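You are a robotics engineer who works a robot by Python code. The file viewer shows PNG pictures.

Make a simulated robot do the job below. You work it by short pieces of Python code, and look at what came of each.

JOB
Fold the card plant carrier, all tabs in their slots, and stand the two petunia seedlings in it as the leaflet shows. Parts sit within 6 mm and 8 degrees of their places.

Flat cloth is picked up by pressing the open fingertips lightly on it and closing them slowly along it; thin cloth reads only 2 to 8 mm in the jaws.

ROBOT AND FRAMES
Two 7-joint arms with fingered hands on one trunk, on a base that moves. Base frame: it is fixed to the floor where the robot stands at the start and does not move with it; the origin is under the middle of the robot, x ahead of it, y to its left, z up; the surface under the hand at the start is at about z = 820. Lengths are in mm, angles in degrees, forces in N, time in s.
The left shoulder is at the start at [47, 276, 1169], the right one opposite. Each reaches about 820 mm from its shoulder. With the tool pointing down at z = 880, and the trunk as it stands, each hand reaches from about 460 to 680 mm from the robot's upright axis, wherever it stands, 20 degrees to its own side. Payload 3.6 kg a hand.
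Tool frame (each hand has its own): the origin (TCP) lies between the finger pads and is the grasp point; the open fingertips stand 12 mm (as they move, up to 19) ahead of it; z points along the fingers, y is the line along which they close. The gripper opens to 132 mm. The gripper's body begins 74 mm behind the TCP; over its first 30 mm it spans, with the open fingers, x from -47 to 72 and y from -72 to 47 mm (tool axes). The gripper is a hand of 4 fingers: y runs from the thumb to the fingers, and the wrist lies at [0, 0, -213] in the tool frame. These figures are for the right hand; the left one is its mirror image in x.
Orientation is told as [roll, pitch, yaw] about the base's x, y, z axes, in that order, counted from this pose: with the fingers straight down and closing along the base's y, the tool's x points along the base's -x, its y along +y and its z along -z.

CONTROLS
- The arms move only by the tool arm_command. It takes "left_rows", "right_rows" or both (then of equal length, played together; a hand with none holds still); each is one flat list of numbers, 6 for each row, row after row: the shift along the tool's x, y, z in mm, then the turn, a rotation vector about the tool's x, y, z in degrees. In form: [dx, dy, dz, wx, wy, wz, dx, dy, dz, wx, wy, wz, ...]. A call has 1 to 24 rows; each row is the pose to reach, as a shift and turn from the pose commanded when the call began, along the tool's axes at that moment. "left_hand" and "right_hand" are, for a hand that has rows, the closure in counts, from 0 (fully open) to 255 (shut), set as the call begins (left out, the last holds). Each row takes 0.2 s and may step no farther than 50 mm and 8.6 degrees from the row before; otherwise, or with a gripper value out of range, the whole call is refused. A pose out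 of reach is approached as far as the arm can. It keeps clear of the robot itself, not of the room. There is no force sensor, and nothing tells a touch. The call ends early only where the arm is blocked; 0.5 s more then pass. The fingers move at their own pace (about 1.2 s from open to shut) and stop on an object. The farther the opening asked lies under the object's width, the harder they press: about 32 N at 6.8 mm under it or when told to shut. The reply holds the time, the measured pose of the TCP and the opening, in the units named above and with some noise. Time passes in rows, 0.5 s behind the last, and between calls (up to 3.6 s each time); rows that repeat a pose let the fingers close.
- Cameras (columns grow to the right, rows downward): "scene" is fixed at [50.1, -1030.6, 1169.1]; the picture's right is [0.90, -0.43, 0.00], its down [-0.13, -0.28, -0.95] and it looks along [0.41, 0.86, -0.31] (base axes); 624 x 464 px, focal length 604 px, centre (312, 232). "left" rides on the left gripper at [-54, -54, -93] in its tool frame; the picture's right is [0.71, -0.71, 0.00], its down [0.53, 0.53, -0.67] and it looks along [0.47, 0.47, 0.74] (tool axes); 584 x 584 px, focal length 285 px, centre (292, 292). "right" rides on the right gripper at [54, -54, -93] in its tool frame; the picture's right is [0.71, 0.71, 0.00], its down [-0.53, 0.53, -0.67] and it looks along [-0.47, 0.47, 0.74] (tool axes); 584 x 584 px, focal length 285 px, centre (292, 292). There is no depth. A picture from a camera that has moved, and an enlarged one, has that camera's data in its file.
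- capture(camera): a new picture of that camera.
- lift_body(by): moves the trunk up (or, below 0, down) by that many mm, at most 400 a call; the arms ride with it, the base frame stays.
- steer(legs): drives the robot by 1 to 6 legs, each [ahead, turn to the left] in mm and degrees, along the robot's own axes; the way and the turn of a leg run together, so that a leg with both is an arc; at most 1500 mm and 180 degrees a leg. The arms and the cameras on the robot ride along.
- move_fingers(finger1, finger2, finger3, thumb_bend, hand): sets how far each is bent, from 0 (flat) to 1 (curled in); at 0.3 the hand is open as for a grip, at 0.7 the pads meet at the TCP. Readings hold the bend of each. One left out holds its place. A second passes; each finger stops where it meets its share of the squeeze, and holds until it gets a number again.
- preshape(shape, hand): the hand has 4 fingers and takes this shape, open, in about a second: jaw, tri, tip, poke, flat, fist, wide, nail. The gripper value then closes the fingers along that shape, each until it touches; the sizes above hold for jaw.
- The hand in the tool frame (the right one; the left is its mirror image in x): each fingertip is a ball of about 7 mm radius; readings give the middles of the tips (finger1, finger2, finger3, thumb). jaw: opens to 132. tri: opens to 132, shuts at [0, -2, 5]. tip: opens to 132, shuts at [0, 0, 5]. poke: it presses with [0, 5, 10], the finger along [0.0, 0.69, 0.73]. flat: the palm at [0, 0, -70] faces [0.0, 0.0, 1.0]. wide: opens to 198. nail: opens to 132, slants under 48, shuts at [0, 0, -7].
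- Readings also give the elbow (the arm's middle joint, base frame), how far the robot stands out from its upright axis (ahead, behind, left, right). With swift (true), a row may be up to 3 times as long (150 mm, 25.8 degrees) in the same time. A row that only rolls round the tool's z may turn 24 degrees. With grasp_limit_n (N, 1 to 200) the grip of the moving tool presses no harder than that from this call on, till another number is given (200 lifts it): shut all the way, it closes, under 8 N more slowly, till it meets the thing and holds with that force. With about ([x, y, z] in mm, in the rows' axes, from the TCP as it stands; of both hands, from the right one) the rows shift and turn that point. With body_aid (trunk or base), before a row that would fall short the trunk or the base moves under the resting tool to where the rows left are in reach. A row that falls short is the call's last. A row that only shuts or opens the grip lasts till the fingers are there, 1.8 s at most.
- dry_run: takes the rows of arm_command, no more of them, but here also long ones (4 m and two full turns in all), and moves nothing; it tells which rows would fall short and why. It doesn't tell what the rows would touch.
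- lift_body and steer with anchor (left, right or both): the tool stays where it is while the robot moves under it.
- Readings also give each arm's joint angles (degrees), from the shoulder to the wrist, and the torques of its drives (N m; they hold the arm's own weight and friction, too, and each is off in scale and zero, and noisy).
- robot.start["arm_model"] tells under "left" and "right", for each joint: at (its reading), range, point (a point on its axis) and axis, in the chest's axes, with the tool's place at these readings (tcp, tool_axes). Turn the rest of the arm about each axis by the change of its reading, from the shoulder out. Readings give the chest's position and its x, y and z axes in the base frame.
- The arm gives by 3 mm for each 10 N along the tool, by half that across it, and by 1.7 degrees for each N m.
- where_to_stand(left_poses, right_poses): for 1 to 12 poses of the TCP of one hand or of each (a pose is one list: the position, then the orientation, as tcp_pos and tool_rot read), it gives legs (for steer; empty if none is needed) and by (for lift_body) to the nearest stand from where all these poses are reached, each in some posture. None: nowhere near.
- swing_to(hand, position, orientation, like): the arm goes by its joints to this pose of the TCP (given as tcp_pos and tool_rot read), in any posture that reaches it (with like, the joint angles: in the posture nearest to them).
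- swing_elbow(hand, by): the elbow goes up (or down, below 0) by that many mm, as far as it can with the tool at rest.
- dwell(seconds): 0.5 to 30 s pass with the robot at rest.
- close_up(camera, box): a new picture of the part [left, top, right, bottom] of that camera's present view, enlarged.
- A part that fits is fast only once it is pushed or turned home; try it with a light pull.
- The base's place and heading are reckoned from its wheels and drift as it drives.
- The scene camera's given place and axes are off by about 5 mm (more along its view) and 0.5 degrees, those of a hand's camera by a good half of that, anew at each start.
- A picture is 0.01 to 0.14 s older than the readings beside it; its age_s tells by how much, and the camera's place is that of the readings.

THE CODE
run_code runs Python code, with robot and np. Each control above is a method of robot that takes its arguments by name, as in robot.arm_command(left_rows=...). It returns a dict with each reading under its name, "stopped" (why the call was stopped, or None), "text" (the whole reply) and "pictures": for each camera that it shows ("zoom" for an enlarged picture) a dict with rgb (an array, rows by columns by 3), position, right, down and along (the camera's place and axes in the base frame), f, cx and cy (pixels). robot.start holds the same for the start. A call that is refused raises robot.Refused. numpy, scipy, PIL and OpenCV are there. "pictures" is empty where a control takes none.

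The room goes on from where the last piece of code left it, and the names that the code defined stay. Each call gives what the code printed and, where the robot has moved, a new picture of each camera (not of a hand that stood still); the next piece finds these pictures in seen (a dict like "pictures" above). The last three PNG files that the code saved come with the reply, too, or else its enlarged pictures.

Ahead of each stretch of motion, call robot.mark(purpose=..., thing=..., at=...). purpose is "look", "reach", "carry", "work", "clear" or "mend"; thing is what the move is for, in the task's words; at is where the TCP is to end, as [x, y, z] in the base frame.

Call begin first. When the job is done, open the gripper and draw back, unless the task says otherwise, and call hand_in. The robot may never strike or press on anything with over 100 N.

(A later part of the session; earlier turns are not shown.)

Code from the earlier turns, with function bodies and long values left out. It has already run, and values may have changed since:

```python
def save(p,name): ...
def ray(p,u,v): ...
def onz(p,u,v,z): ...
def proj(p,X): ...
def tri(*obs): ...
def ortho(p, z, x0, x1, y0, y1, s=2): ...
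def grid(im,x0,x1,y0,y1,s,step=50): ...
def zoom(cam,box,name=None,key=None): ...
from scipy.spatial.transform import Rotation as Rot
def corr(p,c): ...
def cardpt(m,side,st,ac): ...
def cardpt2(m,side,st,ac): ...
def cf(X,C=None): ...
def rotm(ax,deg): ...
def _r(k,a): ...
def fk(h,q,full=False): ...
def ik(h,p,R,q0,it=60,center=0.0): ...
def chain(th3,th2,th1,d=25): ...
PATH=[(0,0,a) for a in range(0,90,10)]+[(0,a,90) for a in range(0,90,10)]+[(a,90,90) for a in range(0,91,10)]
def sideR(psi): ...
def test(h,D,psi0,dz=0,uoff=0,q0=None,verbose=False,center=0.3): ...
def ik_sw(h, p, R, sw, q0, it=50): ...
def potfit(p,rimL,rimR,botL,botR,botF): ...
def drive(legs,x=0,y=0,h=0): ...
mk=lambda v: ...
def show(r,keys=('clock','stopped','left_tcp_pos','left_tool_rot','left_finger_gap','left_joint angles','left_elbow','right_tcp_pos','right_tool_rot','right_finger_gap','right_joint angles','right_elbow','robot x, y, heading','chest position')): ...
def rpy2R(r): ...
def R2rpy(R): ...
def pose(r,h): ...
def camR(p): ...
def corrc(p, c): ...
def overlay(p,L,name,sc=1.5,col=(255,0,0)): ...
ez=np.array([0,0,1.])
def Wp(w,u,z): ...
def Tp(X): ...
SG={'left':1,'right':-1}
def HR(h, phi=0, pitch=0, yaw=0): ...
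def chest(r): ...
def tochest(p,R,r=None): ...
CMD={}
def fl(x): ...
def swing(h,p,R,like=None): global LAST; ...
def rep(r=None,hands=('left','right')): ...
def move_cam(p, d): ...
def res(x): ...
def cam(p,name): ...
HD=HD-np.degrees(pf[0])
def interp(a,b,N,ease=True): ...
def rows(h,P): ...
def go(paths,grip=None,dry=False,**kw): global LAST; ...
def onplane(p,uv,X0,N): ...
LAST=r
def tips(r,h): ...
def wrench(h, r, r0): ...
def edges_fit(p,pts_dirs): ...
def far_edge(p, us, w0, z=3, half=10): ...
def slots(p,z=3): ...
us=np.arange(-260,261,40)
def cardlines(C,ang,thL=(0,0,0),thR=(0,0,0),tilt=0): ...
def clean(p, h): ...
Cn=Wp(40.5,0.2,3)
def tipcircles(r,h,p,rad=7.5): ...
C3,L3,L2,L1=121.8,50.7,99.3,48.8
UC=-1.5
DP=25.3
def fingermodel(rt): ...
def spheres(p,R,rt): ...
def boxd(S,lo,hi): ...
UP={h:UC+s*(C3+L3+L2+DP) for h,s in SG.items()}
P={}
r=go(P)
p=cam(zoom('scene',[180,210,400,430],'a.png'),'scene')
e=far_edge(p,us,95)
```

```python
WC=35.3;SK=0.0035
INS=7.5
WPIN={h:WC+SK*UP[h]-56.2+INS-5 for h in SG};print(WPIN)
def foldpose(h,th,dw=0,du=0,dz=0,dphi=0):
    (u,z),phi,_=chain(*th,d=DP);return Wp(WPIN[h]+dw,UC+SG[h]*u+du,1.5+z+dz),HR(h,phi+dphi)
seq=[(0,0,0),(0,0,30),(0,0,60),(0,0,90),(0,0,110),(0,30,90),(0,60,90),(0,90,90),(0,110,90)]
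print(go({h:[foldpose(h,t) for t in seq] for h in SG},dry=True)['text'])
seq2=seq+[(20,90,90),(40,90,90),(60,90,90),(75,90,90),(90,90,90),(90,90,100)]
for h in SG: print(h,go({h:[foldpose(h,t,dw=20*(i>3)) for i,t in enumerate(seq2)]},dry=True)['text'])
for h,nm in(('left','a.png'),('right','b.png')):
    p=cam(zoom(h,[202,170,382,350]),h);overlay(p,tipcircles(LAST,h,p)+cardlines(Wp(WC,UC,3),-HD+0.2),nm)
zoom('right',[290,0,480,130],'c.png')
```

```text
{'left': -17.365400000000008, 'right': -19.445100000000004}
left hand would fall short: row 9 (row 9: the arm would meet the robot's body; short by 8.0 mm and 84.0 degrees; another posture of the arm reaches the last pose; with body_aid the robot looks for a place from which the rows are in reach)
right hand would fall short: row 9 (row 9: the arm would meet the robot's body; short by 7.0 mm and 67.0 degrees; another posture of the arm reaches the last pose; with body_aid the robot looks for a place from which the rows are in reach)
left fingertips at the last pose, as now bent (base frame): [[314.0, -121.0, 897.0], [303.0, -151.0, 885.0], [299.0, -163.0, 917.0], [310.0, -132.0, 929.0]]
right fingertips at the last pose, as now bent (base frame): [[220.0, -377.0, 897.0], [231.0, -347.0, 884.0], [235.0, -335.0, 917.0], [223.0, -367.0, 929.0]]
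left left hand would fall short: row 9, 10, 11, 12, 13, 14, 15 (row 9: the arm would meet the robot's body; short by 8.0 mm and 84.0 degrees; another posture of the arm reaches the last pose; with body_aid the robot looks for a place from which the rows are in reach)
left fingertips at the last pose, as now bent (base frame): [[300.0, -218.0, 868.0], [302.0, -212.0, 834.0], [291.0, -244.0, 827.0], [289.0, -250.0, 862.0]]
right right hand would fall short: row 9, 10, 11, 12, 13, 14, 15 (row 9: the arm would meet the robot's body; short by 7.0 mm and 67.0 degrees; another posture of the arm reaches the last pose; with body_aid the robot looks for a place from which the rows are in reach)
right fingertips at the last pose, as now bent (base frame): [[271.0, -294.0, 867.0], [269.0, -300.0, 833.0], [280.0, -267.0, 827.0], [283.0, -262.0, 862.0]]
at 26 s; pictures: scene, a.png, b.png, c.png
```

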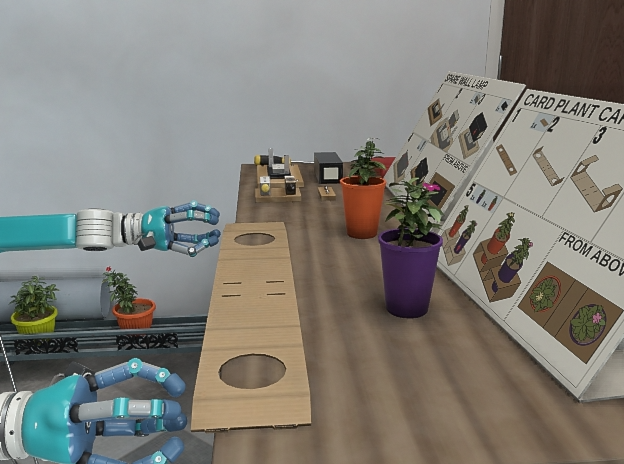

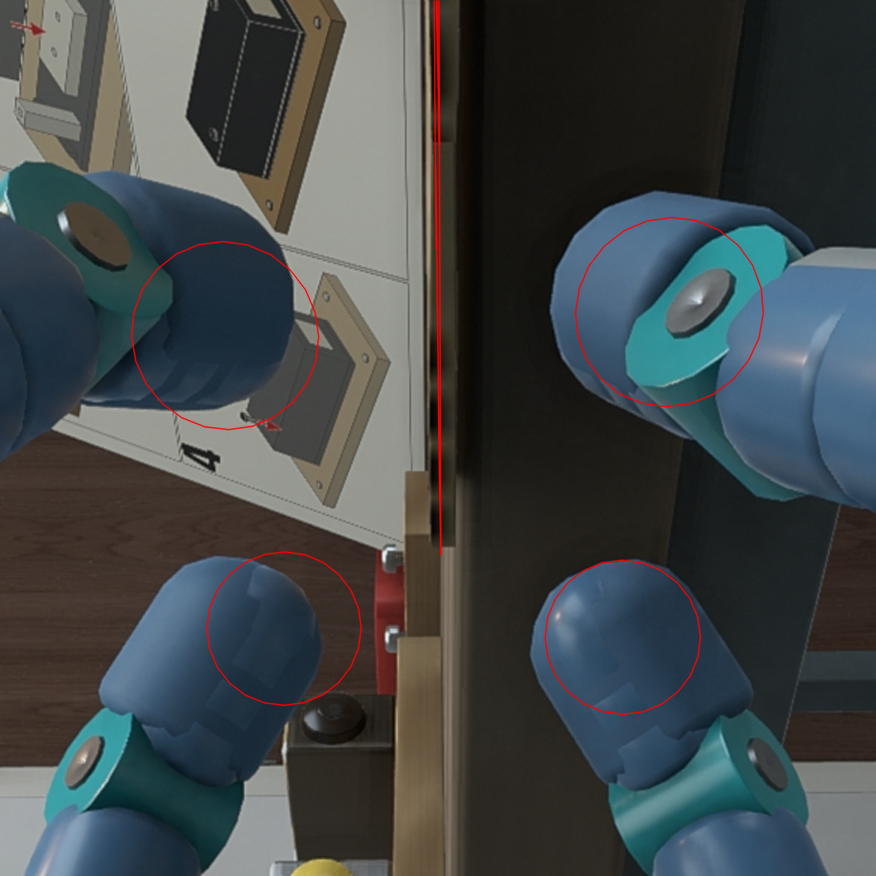

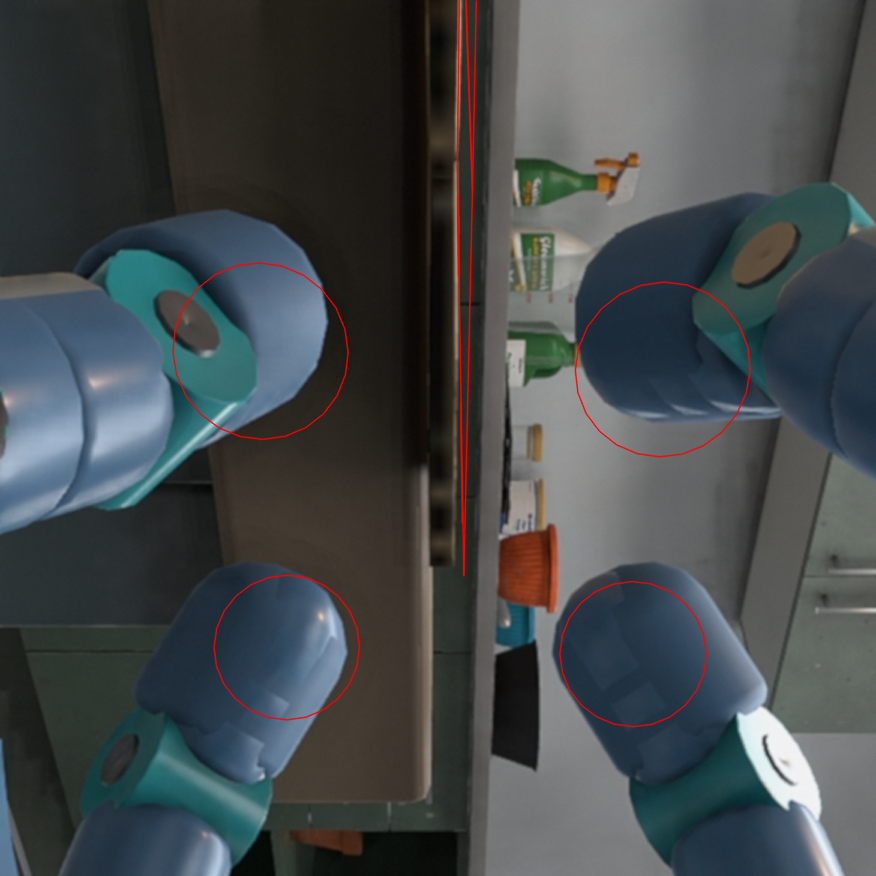

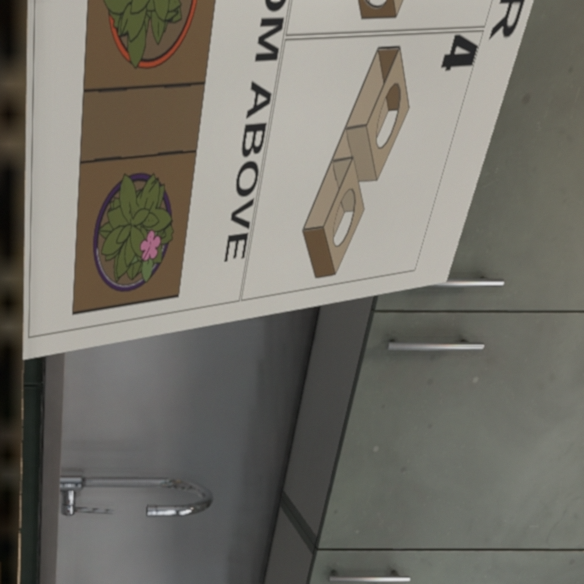

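```python
def swivel(h,q):
    s=SG[h];pts=fk(h,q,True)[2];S,E,Wr=pts[1],pts[3],pts[5];nn=(Wr-S)/np.linalg.norm(Wr-S)
    d=np.array([0,0,-1.]);d-=nn*(d@nn);d/=np.linalg.norm(d);o=np.cross(nn,d)*s
    return np.degrees(np.arctan2((E-S)@o,(E-S)@d))
for h in SG:
    q0=np.array(LAST[h+'_joint angles']);print(h,'swivel now',swivel(h,q0),fk(h,q0,True)[2][3])
    for sw in(None,35,50):
        q=q0 if sw is None else ik_sw(h,*tochest(*CMD[h]),sw,[0,25,-25,100,-75,-30,140])[0]
        print(' start',sw,q,'elbow',fk(h,q,True)[2][3])
        for i,th in enumerate(PATH):
            q,e,a=ik(h,*tochest(*foldpose(h,th,dw=20*(i>8))),q,30)
            if i in(9,14,18,20,23,27): print('   ',th,q,round(swivel(h,q)),fk(h,q,True)[2][3],round(e+a,1))
for last in[(0,95,90),(0,100,90),(10,90,90)]:
    print(last,go({'left':[foldpose('left',t,dw=20*(i>3)) for i,t in enumerate(seq[:-1]+[last])]},dry=True)['text'][:200])
```

```text
left swivel now 4.9009923475809964 [ -16.5  303.2 -309.2]
 start None [-11.4   4.7  -9.4 106.3 -59.9  -7.2 107.6] elbow [ -16.5  303.2 -309.2]
    (0, 0, 90) [  6.1  27.2 -33.4 103.6 -63.2 -37.1  42.7] 38 [  78.8  409.5 -279.1] 0.0
    (0, 50, 90) [ 20.1  33.  -47.8 113.5 -49.2 -58.7 -14.5] 48 [ 149.5  426.5 -246.6] 0.0
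    (0, 90, 90) [ 32.2  27.8 -60.7 109.4 -47.9 -72.1 -51.7] 53 [ 207.7  388.6 -230.3] 0.0
    (20, 90, 90) [ 38.1  24.1 -66.2 106.  -46.4 -77.8 -69.8] 56 [ 234.1  362.3 -219.3] 0.0
    (50, 90, 90) [ 45.4  17.3 -74.8  96.4 -44.5 -83.7 -93. ] 61 [ 261.2  317.4 -204.8] 0.0
    (90, 90, 90) [  51.     8.5  -86.6   79.1  -41.2  -86.2 -119. ] 70 [ 272.3  264.2 -195. ] 0.0
 start 35 [ -4.3  26.5 -28.9 106.  -74.3 -31.1 140.1] elbow [  20.1  409.7 -284.8]
    (0, 0, 90) [ 14.3  37.2 -46.8 104.  -60.5 -49.5  52.2] 55 [ 117.7  449.8 -245.7] 0.0
    (0, 50, 90) [ 28.3  39.3 -58.3 113.9 -46.9 -67.   -6.2] 61 [ 183.9  447.5 -212.3] 0.0
    (0, 90, 90) [ 40.5  31.8 -70.1 109.7 -43.7 -79.4 -44.4] 65 [ 240.2  398.6 -196.7] 0.0
    (20, 90, 90) [ 46.4  27.1 -75.2 106.2 -41.2 -84.7 -62.6] 67 [ 265.1  367.7 -185.1] 0.0
    (50, 90, 90) [ 53.6  18.9 -83.5  96.5 -37.6 -89.9 -85.9] 73 [ 289.1  315.7 -171. ] 0.0
    (90, 90, 90) [  58.5    8.4  -95.5   79.1  -32.1  -91.3 -112.1] 83 [ 294.   254.4 -165.6] 0.0
 start 50 [  2.1  36.2 -40.2 106.4 -70.9 -43.  146.2] elbow [  53.4  451.3 -260.5]
    (0, 0, 90) [ 20.9  42.3 -56.5 104.3 -57.9 -57.2  57.9] 66 [ 145.9  467.  -220.3] 0.0
    (0, 50, 90) [ 35.1  42.7 -66.6 114.1 -44.7 -72.7  -0.3] 70 [ 208.8  455.9 -184.9] 0.0
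    (0, 90, 90) [ 47.1  33.8 -77.4 109.8 -40.2 -84.4 -38.8] 73 [ 263.   400.3 -169.5] 0.0
    (20, 90, 90) [ 53.   28.5 -82.2 106.3 -36.8 -89.4 -56.8] 76 [ 286.3  366.2 -157.3] 0.0
    (50, 90, 90) [ 59.9  19.3 -90.2  96.5 -31.9 -94.  -80. ] 82 [ 307.2  309.2 -144. ] 0.0
    (90, 90, 90) [  64.1    7.5 -102.2   79.1  -24.9  -94.4 -106.5] 92 [ 306.9  242.8 -142.8] 0.0
right swivel now 14.409990313714735 [ -21.8 -332.1 -305.2]
 start None [-12.2   9.5  -3.2 106.  -38.9  -3.1  92.6] elbow [ -21.8 -332.1 -305.2]
    (0, 0, 90) [  0.4  28.8 -23.7 104.6 -62.8 -28.   43.2] 39 [  48.2 -422.5 -277.2] 0.0
    (0, 50, 90) [ 14.5  40.1 -41.8 116.6 -47.8 -53.2 -11.9] 54 [ 119.2 -463.9 -234.8] 0.0
    (0, 90, 90) [ 27.   36.2 -56.3 114.8 -47.2 -67.9 -50.2] 56 [ 180.4 -434.7 -223.6] 0.0
    (20, 90, 90) [ 33.2  32.8 -62.5 112.5 -46.3 -74.3 -69.2] 58 [ 209.7 -411.8 -216.6] 0.0
    (50, 90, 90) [ 40.7  26.3 -71.9 104.6 -45.9 -81.1 -93.6] 62 [ 242.7 -370.6 -207.9] 0.0
    (90, 90, 90) [  46.7   18.3  -84.2   89.1  -44.6  -85.3 -120.5] 70 [ 263.2 -321.5 -201.7] 0.0
 start 35 [ -9.6  25.  -16.8 105.7 -77.7 -19.3 143.6] elbow [  -8.5 -406.9 -284.7]
    (0, 0, 90) [  7.9  41.5 -38.7 105.1 -62.3 -42.2  55.9] 58 [  84.9 -473.9 -238.2] 0.0
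    (0, 50, 90) [ 21.9  46.7 -51.9 116.9 -47.  -60.9  -3.5] 65 [ 148.8 -485.5 -201.7] 0.0
    (0, 90, 90) [ 34.3  40.3 -65.  115.1 -44.7 -74.3 -43.7] 66 [ 208.2 -445.8 -194. ] 0.0
    (20, 90, 90) [ 40.4  36.  -70.7 112.7 -43.  -80.3 -63. ] 68 [ 236.6 -418.8 -187.3] 0.0
    (50, 90, 90) [ 47.7  28.2 -79.7 104.7 -41.2 -86.8 -87.7] 72 [ 268.1 -371.5 -179.4] 0.0
    (90, 90, 90) [  53.3   18.5  -92.    89.1  -38.1  -90.3 -114.9] 80 [ 285.4 -314.8 -176.1] 0.0
 start 50 [ -5.5  35.7 -27.4 106.  -75.4 -31.3 150.3] elbow [  14.5 -454.1 -260.4]
    (0, 0, 90) [ 12.1  46.  -45.6 105.3 -61.  -47.9  60.1] 66 [ 103.  -489.  -219.6] 0.0
    (0, 50, 90) [ 26.   49.4 -57.4 117.1 -46.3 -64.5   0.3] 71 [ 163.6 -492.5 -184.6] 0.0
    (0, 90, 90) [ 38.2  41.9 -69.7 115.2 -43.3 -77.4 -40.5] 71 [ 221.9 -448.7 -178.4] 0.0
    (20, 90, 90) [ 44.2  37.1 -75.1 112.8 -41.1 -83.2 -59.8] 73 [ 249.7 -419.9 -171.6] 0.0
    (50, 90, 90) [ 51.4  28.8 -83.8 104.7 -38.6 -89.4 -84.5] 76 [ 280.3 -369.6 -164.1] 0.0
    (90, 90, 90) [  56.8   18.3  -96.    89.1  -34.5  -92.7 -111.7] 85 [ 295.6 -309.3 -162.5] 0.0
(0, 95, 90) left hand would fall short: row 9 (row 9: the arm would meet the robot's body; short by 2.0 mm and 91.0 degrees; another posture of the arm reaches the last pose; with body_aid the robot looks for a p
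(0, 100, 90) left hand would fall short: row 9 (row 9: the arm would meet the robot's body; short by 5.0 mm and 88.0 degrees; another posture of the arm reaches the last pose; with body_aid the robot looks for a p
(10, 90, 90) left hand would fall short: row 9 (row 9: the arm would meet the robot's body; short by 4.0 mm and 87.0 degrees; another posture of the arm reaches the last pose; with body_aid the robot looks for a p
at 26 s; pictures: scene
```

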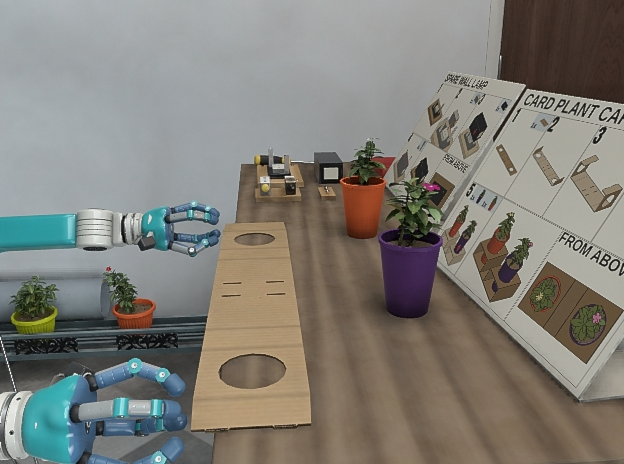

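```python
def rows(h,P):
    p0,R0=CMD[h];o=[];prev=np.zeros(3)
    for p,R in P:
        v=np.degrees(Rot.from_matrix(R0.T@R).as_rotvec());a=np.linalg.norm(v)
        if a>1:
            v2=v*(a-360)/a
            if np.linalg.norm(v2-prev)<np.linalg.norm(v-prev): v=v2
        prev=v;o+=list(R0.T@(p-p0))+list(v)
    return fl(o)
print(go({h:[foldpose(h,t,dw=20*(i>3)) for i,t in enumerate(seq)] for h in SG},dry=True)['text'])
for h in SG: print(h,go({h:[foldpose(h,t,dw=20*(i>3)) for i,t in enumerate(seq2)]},dry=True)['text'])
```

```text
every row is in reach
left fingertips at the last pose, as now bent (base frame): [[333.0, -128.0, 897.0], [322.0, -158.0, 885.0], [318.0, -170.0, 917.0], [329.0, -138.0, 929.0]]
right fingertips at the last pose, as now bent (base frame): [[238.0, -384.0, 897.0], [249.0, -353.0, 884.0], [253.0, -342.0, 917.0], [242.0, -373.0, 929.0]]
left every row is in reach
left fingertips at the last pose, as now bent (base frame): [[300.0, -218.0, 868.0], [302.0, -212.0, 834.0], [291.0, -244.0, 827.0], [289.0, -250.0, 862.0]]
right every row is in reach
right fingertips at the last pose, as now bent (base frame): [[271.0, -294.0, 867.0], [269.0, -300.0, 833.0], [280.0, -267.0, 827.0], [283.0, -262.0, 862.0]]
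at 26 s; pictures: scene
```

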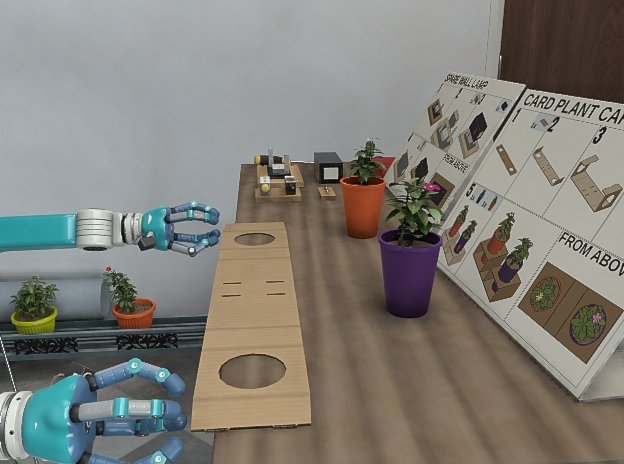

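```python
DZ0={'left':-0.9,'right':-0.7}
P={h:interp(CMD[h],foldpose(h,(0,0,0),dz=DZ0[h]),3) for h in SG}
robot.mark(purpose='reach',thing='card plant carrier, end flaps',at=fl(P['right'][-1][0]))
r=go(P);rep();R_FREE=r
r=go({h:[CMD[h]] for h in SG},{'left':255,'right':255});rep();print(r['left_bend'],r['right_bend'])
for h in SG: print(wrench(h,r,R_FREE));print(tips(r,h))
zoom('scene',[100,350,260,464],'a.png');zoom('left',[202,170,382,350],'b.png');zoom('right',[202,170,382,350],'c.png')
```

```text
t 26.7 stopped None chest [-515.9   24.4  327.3]
left T [-16.6 296.4   2.2]  err [0.8 0.8 1.6] rot [-0.   0.1 -0.1] gap 36.5 q [-6.7, 5.1, -8.6, 102.2, -58.4, -7.9, 107.2] 
    tips [[-24.2, 1.2, 4.2], [0.9, 23.5, 5.2], [24.5, 0.5, 4.1], [0.2, -25.1, 5.1]] tau [3.73, -0.06, 1.7, 4.8, -0.03, 0.21, 0.13]
right T [ -19.5 -298.     1.8]  err [-0.   0.6  1. ] rot [-0.1  0.1  0.2] gap 37.5 q [-8.3, 9.6, -2.8, 102.4, -38.3, -3.5, 92.3] 
    tips [[23.9, 0.5, 4.8], [0.1, 25.3, 4.6], [-25.1, -0.1, 5.3], [0.5, -25.2, 5.0]] tau [3.6, 1.72, 0.78, 5.25, -0.01, 0.34, -0.05]
t 29.2 stopped None chest [-516.    24.4  327.3]
left T [-15.7 296.3   2.7]  err [1.7 0.7 2.1] rot [-0.1 -0.1 -0.1] gap 4.8 q [-6.8, 3.9, -7.6, 101.8, -59.4, -6.5, 107.2] 
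    tips [[-7.1, -0.6, 5.0], [0.6, 7.1, 4.8], [7.7, 0.7, 3.8], [0.0, -6.3, 3.8]] tau [2.74, -0.11, 2.32, 3.25, -0.04, 0.07, 0.03]
right T [ -19.3 -297.9    2.3]  err [0.2 0.7 1.5] rot [-0.2 -0.   0.2] gap 3.0 q [-8.2, 9.4, -2.7, 102.4, -38.4, -3.3, 92.2] 
    tips [[8.6, -0.2, 3.7], [0.1, 8.1, 4.7], [-7.5, 0.0, 5.1], [-0.2, -5.5, 5.4]] tau [3.44, 0.67, 1.4, 4.73, -0.03, 0.41, -0.04]
[0.7, 0.7, 0.7, 0.68] [0.7, 0.7, 0.7, 0.7]
([1.3, 0.4, -3.0], [0.08, -0.09, -0.15])
[[-10.7 290.9   7.3]
 [-10.9 301.8   7.3]
 [-11.9 302.3  -2.3]
 [-11.9 291.9  -1.7]]
([0.3, -0.0, -0.9], [0.01, -0.17, 0.04])
[[ -15.6 -291.7    8.2]
 [ -14.6 -303.6    8.1]
 [ -14.2 -303.2   -3. ]
 [ -13.9 -294.2   -1.7]]
at 29 s; pictures: scene, right, left, a.png, b.png, c.png
```

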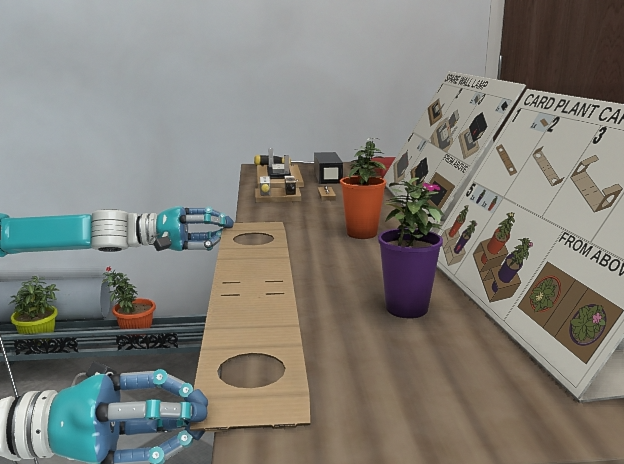

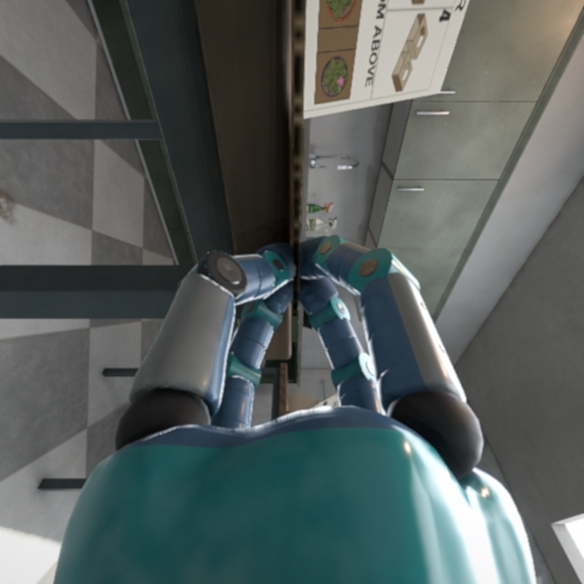

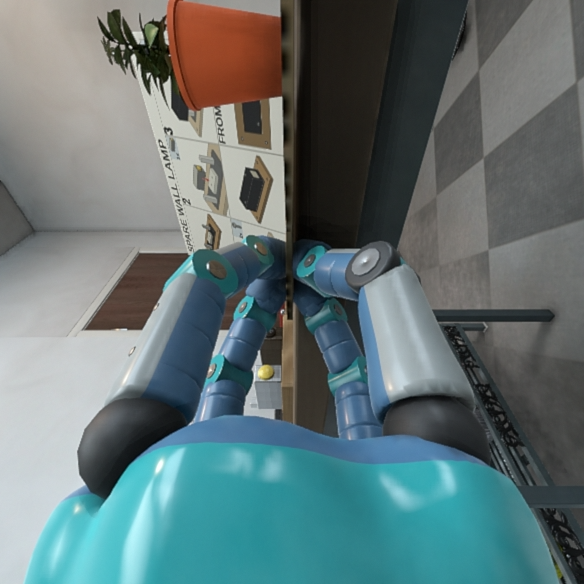

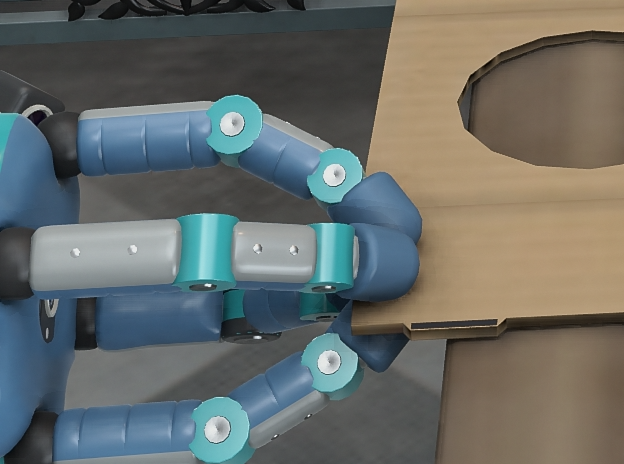

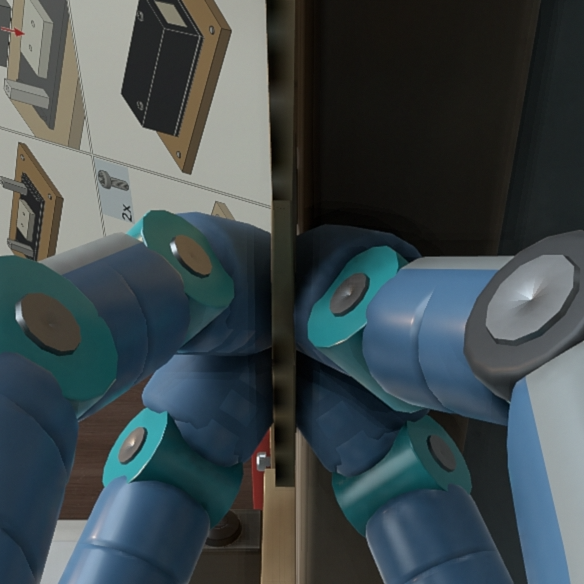

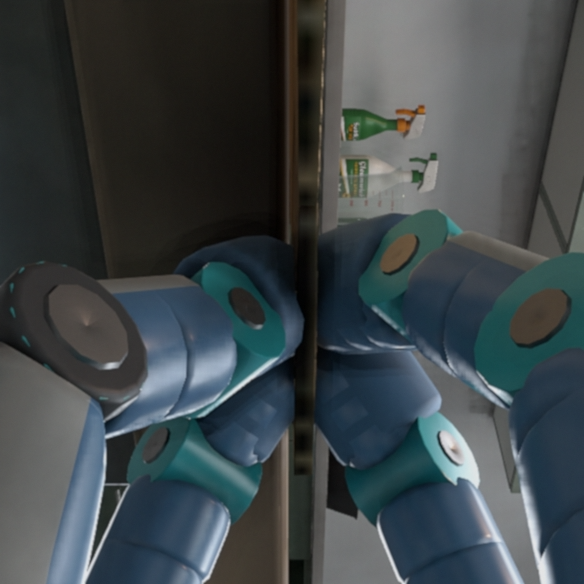

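```python
def fp(h,th,dw=0,**k): return foldpose(h,th,dw=dw,dz=DZ0[h]+k.pop('dz',0),**k)
P={h:[fp(h,(0,0.6*min(1,a/16),a)) for a in(5,12,20,28,36,43,48)] for h in SG}
robot.mark(purpose='work',thing='card plant carrier: fold up both end flaps (step 2)',at=fl(fp('right',(0,0,90))[0]))
r=go(P);rep()
for h in SG: print(wrench(h,r,R_FREE))
zoom('scene',[130,190,350,464],'a.png')
for h,nm in(('left','b.png'),('right','c.png')):
    p=cam(zoom(h,[112,0,472,360]),h);overlay(p,cardlines(Wp(WC,UC,3),-HD+0.2,(0,.6,48),(0,.6,48)),nm,1.2)
```

```text
t 31.1 stopped None chest [-516.1   24.4  326.8]
left T [-17.5 287.5  21.2]  err [-0.1  0.5  0.6] rot [ 0.2 -0.1 -0. ] gap 4.8 q [-2.7, 19.7, -22.5, 106.2, -65.0, -25.3, 76.7] 
    tips [[-6.2, -0.1, 4.7], [0.4, 5.8, 4.9], [7.7, 0.7, 3.8], [0.0, -6.3, 3.8]] tau [4.97, 1.4, 1.83, 3.87, -0.17, 0.54, 0.04]
right T [ -16.9 -290.1   20.9]  err [ 2.5 -0.   0.1] rot [-0.  -0.1 -0. ] gap 3.0 q [-6.9, 19.0, -11.6, 106.4, -58.7, -14.8, 71.4] 
    tips [[8.6, -0.2, 3.7], [0.1, 8.1, 4.7], [-7.5, 0.0, 5.1], [-0.2, -5.5, 5.4]] tau [4.17, 1.23, 0.4, 4.49, -0.23, 0.64, -0.19]
([5.6, 0.0, -1.6], [0.18, -0.17, -0.32])
([3.6, 1.3, -1.7], [-0.2, -0.13, 0.06])
at 31 s; pictures: scene, right, left, a.png, b.png, c.png
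```

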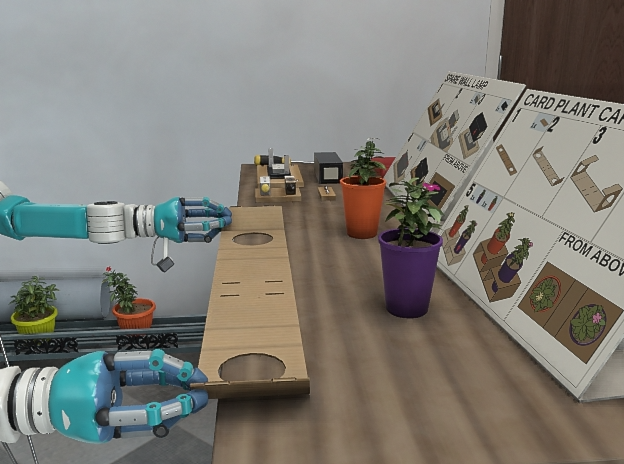

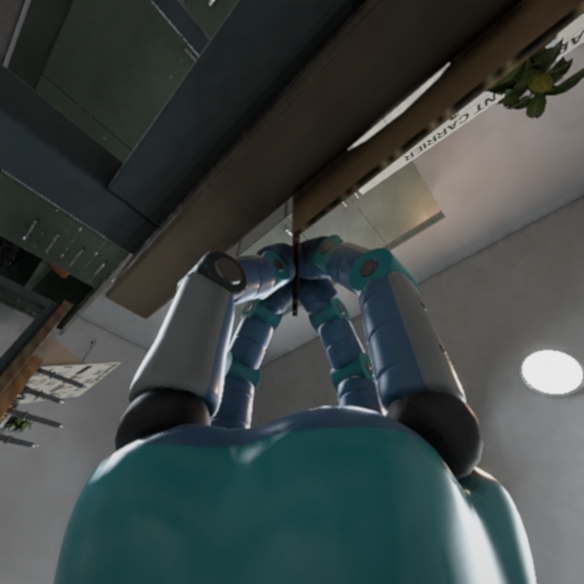

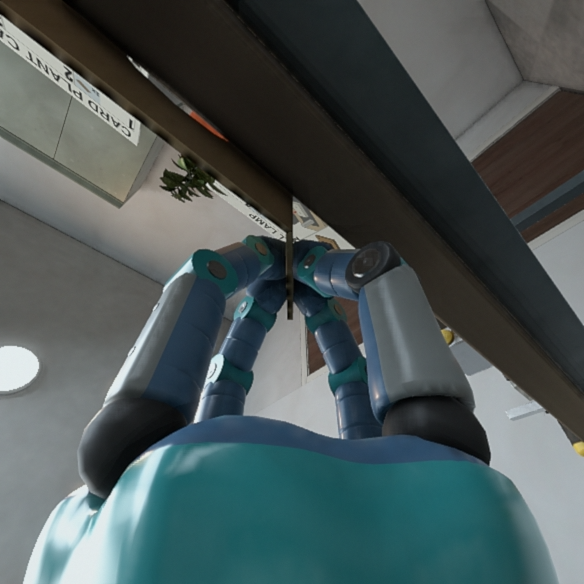

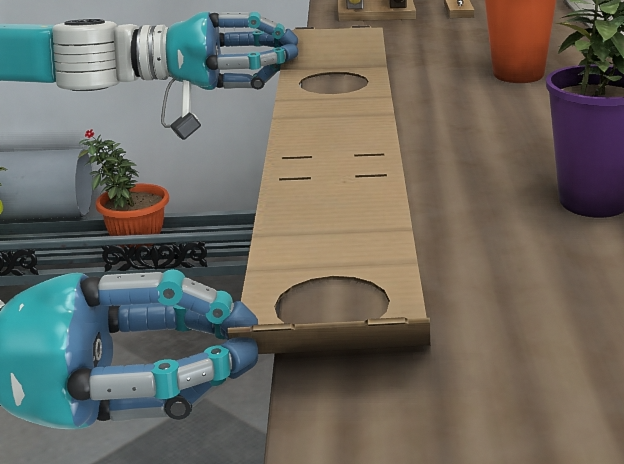

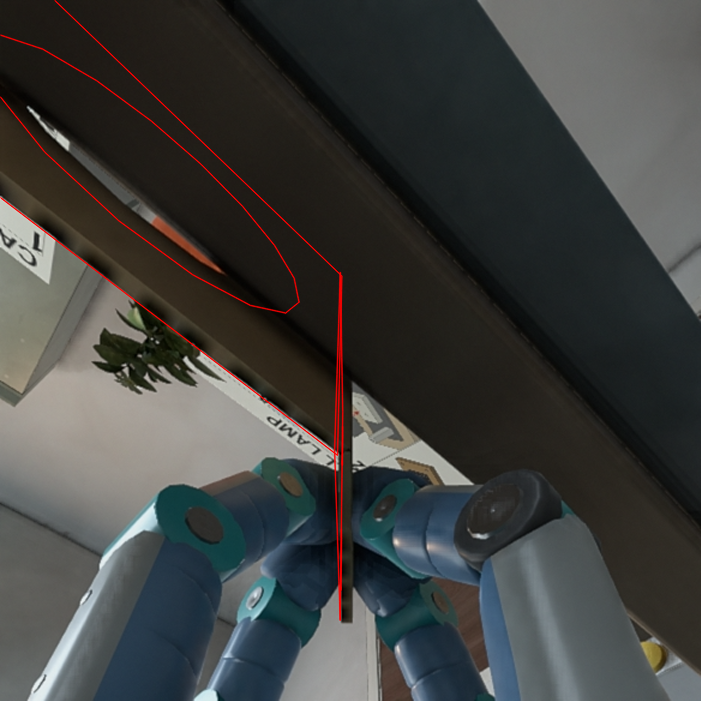

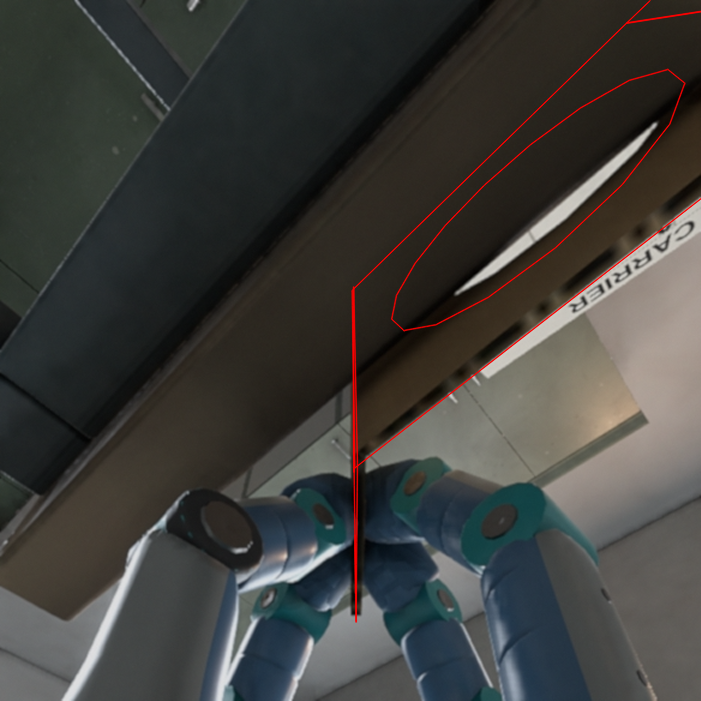

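```python
P={h:[fp(h,(0,0.6,a)) for a in(53,61,69,77,85,93,99,102)] for h in SG}
r=go(P);rep()
DW=24
ths=[(0.3,5,100),(0.6,12,97),(1,20,94),(1,28,92),(1,36,90),(1,44,90),(1,50,90)]
P={h:[fp(h,t,dw=DW*min(1,(i+.5)/5.5)) for i,t in enumerate(ths)] for h in SG}
robot.mark(purpose='work',thing='card plant carrier: fold up both top panels (step 3)',at=fl(fp('right',(0,90,90),DW)[0]))
r=go(P);rep()
L=cardlines(Wp(WC+DW-1.5,UC,3),-HD+0.2,ths[-1],ths[-1])
overlay(cam(zoom('scene',[130,130,380,440]),'scene'),L,'a.png')
for h,nm in(('left','b.png'),('right','c.png')):
    p=cam(zoom(h,[112,0,472,360]),h);overlay(p,L,nm,1.2)
```

```text
t 33.2 stopped None chest [-516.2   24.5  327.2]
left T [-19.  265.5  26.9]  err [-1.6  0.7  0.6] rot [-0.2 -0.1 -0.3] gap 4.8 q [4.4, 29.1, -36.2, 107.1, -64.2, -40.1, 31.1] 
    tips [[-6.2, -0.1, 4.7], [0.4, 5.8, 4.9], [7.7, 0.7, 3.8], [0.0, -6.3, 3.8]] tau [4.85, 1.94, 3.71, 3.43, -0.22, 0.21, -0.02]
right T [ -20.4 -267.1   27.2]  err [-1.   0.7  0.7] rot [0.5 0.1 0.4] gap 3.0 q [-0.7, 33.2, -28.2, 108.4, -63.8, -33.1, 34.4] 
    tips [[8.6, -0.2, 3.7], [0.1, 8.1, 4.7], [-7.5, 0.0, 5.1], [-0.2, -5.5, 5.4]] tau [3.6, 4.0, 1.97, 3.48, -0.34, 0.2, -0.26]
t 35.1 stopped None chest [-516.    24.5  327.1]
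left T [  6.8 214.2  94.4]  err [ 0.1  0.4 -0.2] rot [-0.   0.3  0.1] gap 4.8 q [19.9, 31.9, -46.6, 113.2, -48.5, -57.7, -17.1] 
    tips [[-6.2, -0.1, 4.7], [0.4, 5.8, 4.9], [7.7, 0.7, 3.8], [0.0, -6.3, 3.8]] tau [8.02, 1.16, 4.42, 3.46, -0.09, 0.5, 0.14]
right T [   4.5 -217.7   93.1]  err [-0.1 -0.9 -1.7] rot [-0.3  0.   0.2] gap 2.6 q [15.4, 40.2, -42.1, 116.3, -47.2, -53.6, -13.0] 
    tips [[8.6, -0.2, 3.7], [0.1, 8.1, 4.7], [-7.5, 0.0, 5.1], [-0.2, -5.5, 5.4]] tau [7.2, 2.66, 2.56, 3.35, -0.18, 0.44, -0.07]
at 35 s; pictures: scene, right, left, a.png, b.png, c.png
```

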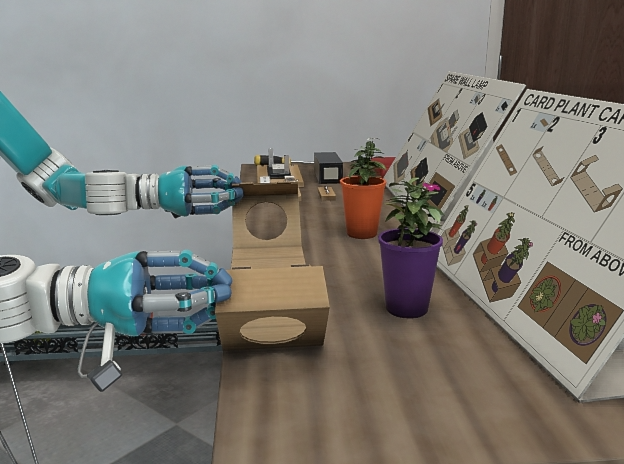

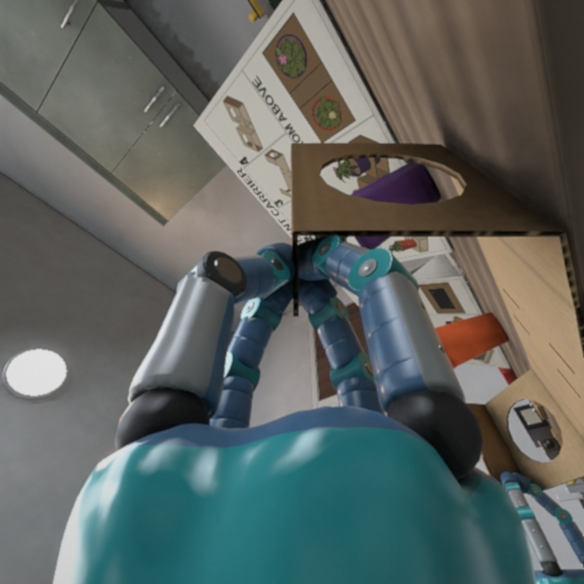

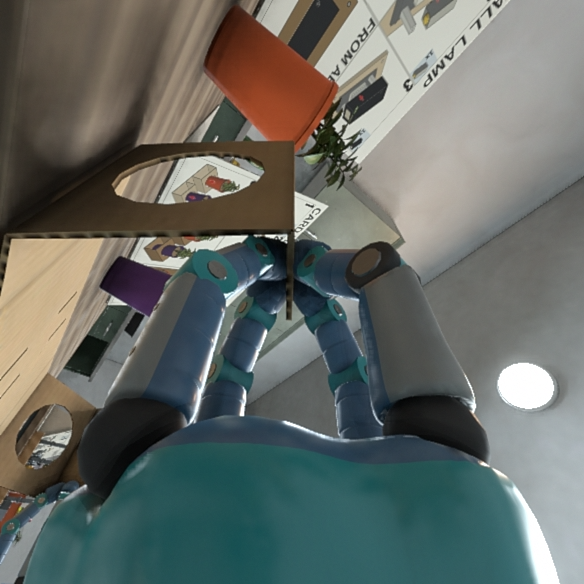

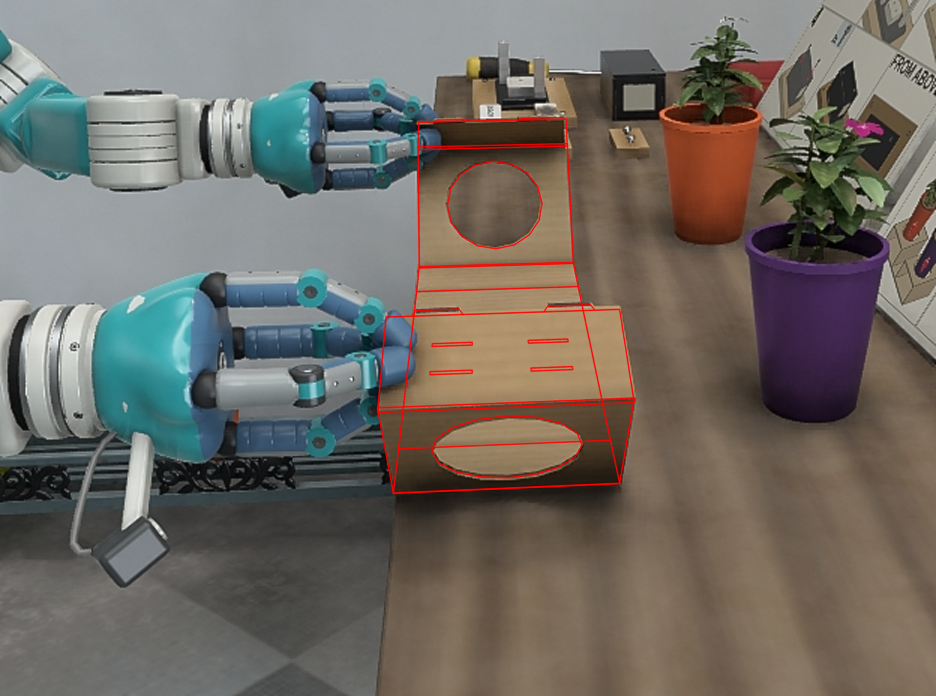

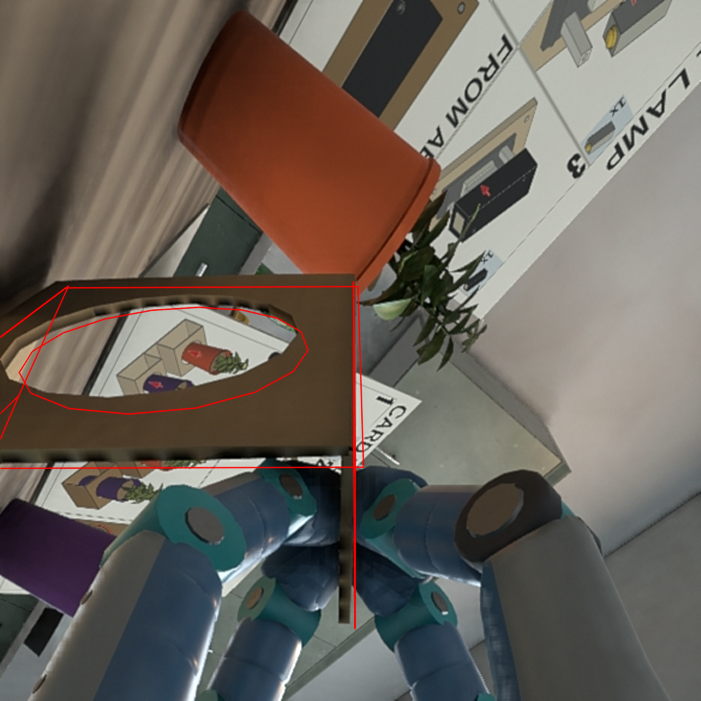

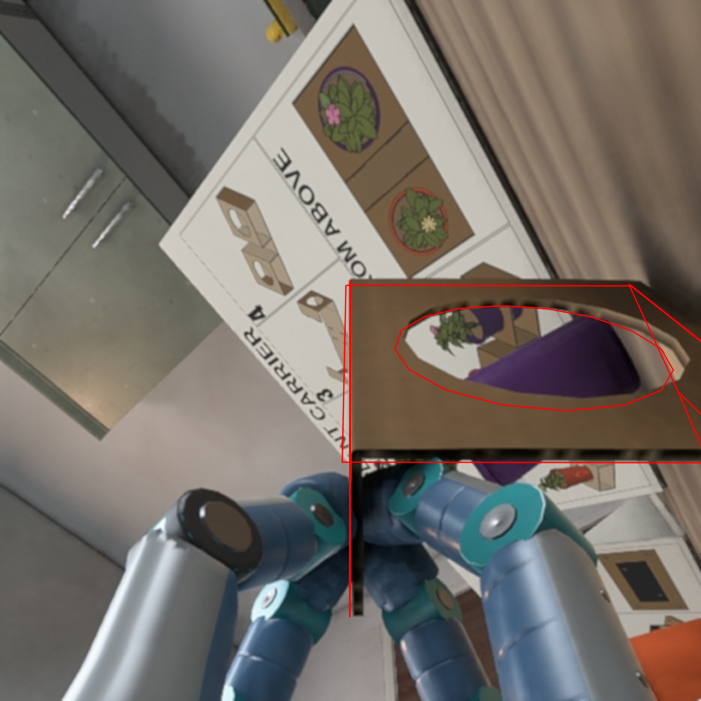

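```python
ths=[(1,a,90) for a in(55,63,71,79,87,95,100,103,100,94,90)]
P={h:[fp(h,t,dw=DW) for t in ths] for h in SG}
r=go(P);rep()
PA={h:zoom(h,[0,0,584,584]) for h in SG}
robot.mark(purpose='clear',thing='card plant carrier, left end flap',at=fl(CMD['left'][0]))
r=go({'left':[CMD['left']]},{'left':208});rep()
L=cardlines(Wp(WC+DW-1.5,UC,3),-HD+0.2,(0,90,90),ths[-1])
overlay(cam(zoom('scene',[130,130,380,440]),'scene'),L,'a.png')
for h,nm in(('left','b.png'),('right','c.png')):
    p=cam(zoom(h,[0,0,584,584]),h);overlay(p,L,nm,1.5)
```

```text
t 37.9 stopped None chest [-515.7   24.5  327.4]
left T [  6.4 143.8 100. ]  err [-0.3 -0.2 -0.3] rot [0.1 0.1 0.1] gap 4.9 q [31.9, 26.9, -59.7, 108.8, -47.9, -71.4, -53.7] 
    tips [[-6.2, -0.1, 4.7], [0.4, 5.8, 4.9], [7.7, 0.7, 3.8], [0.0, -6.3, 3.8]] tau [8.94, 1.18, 5.31, 3.05, -0.64, -0.07, 0.02]
right T [   4.  -146.   101.1]  err [-0.6  1.   0.6] rot [-0.1  0.1 -0.1] gap 2.5 q [27.7, 36.1, -56.3, 114.4, -46.6, -68.0, -51.4] 
    tips [[8.6, -0.2, 3.7], [0.1, 8.1, 4.7], [-7.5, 0.0, 5.1], [-0.2, -5.5, 5.4]] tau [8.12, 3.01, 4.07, 3.26, -0.53, 0.0, -0.06]
t 39.6 stopped None chest [-515.7   24.5  327.4]
left T [  6.8 143.7  99.9]  err [ 0.2 -0.3 -0.4] rot [0.3 0.  0.2] gap 24.3 q [31.9, 26.9, -59.8, 108.6, -48.1, -71.3, -53.6] 
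    tips [[-19.9, -0.1, 5.1], [0.1, 18.9, 5.4], [18.6, 0.3, 4.7], [0.0, -18.1, 5.8]] tau [9.35, 1.64, 5.21, 2.84, -0.3, 0.09, 0.11]
right T [   4.1 -146.1  101.2]  err [-0.4  0.8  0.7] rot [ 0.1  0.2 -0.2] gap 2.5 q [27.7, 36.0, -56.3, 114.4, -46.5, -68.1, -51.4] 
    tips [[8.6, -0.2, 3.7], [0.1, 8.1, 4.7], [-7.5, 0.0, 5.1], [-0.2, -5.5, 5.4]] tau [8.6, 2.3, 3.82, 3.43, -0.63, 0.0, -0.15]
at 40 s; pictures: scene, right, left, a.png, b.png, c.png
```

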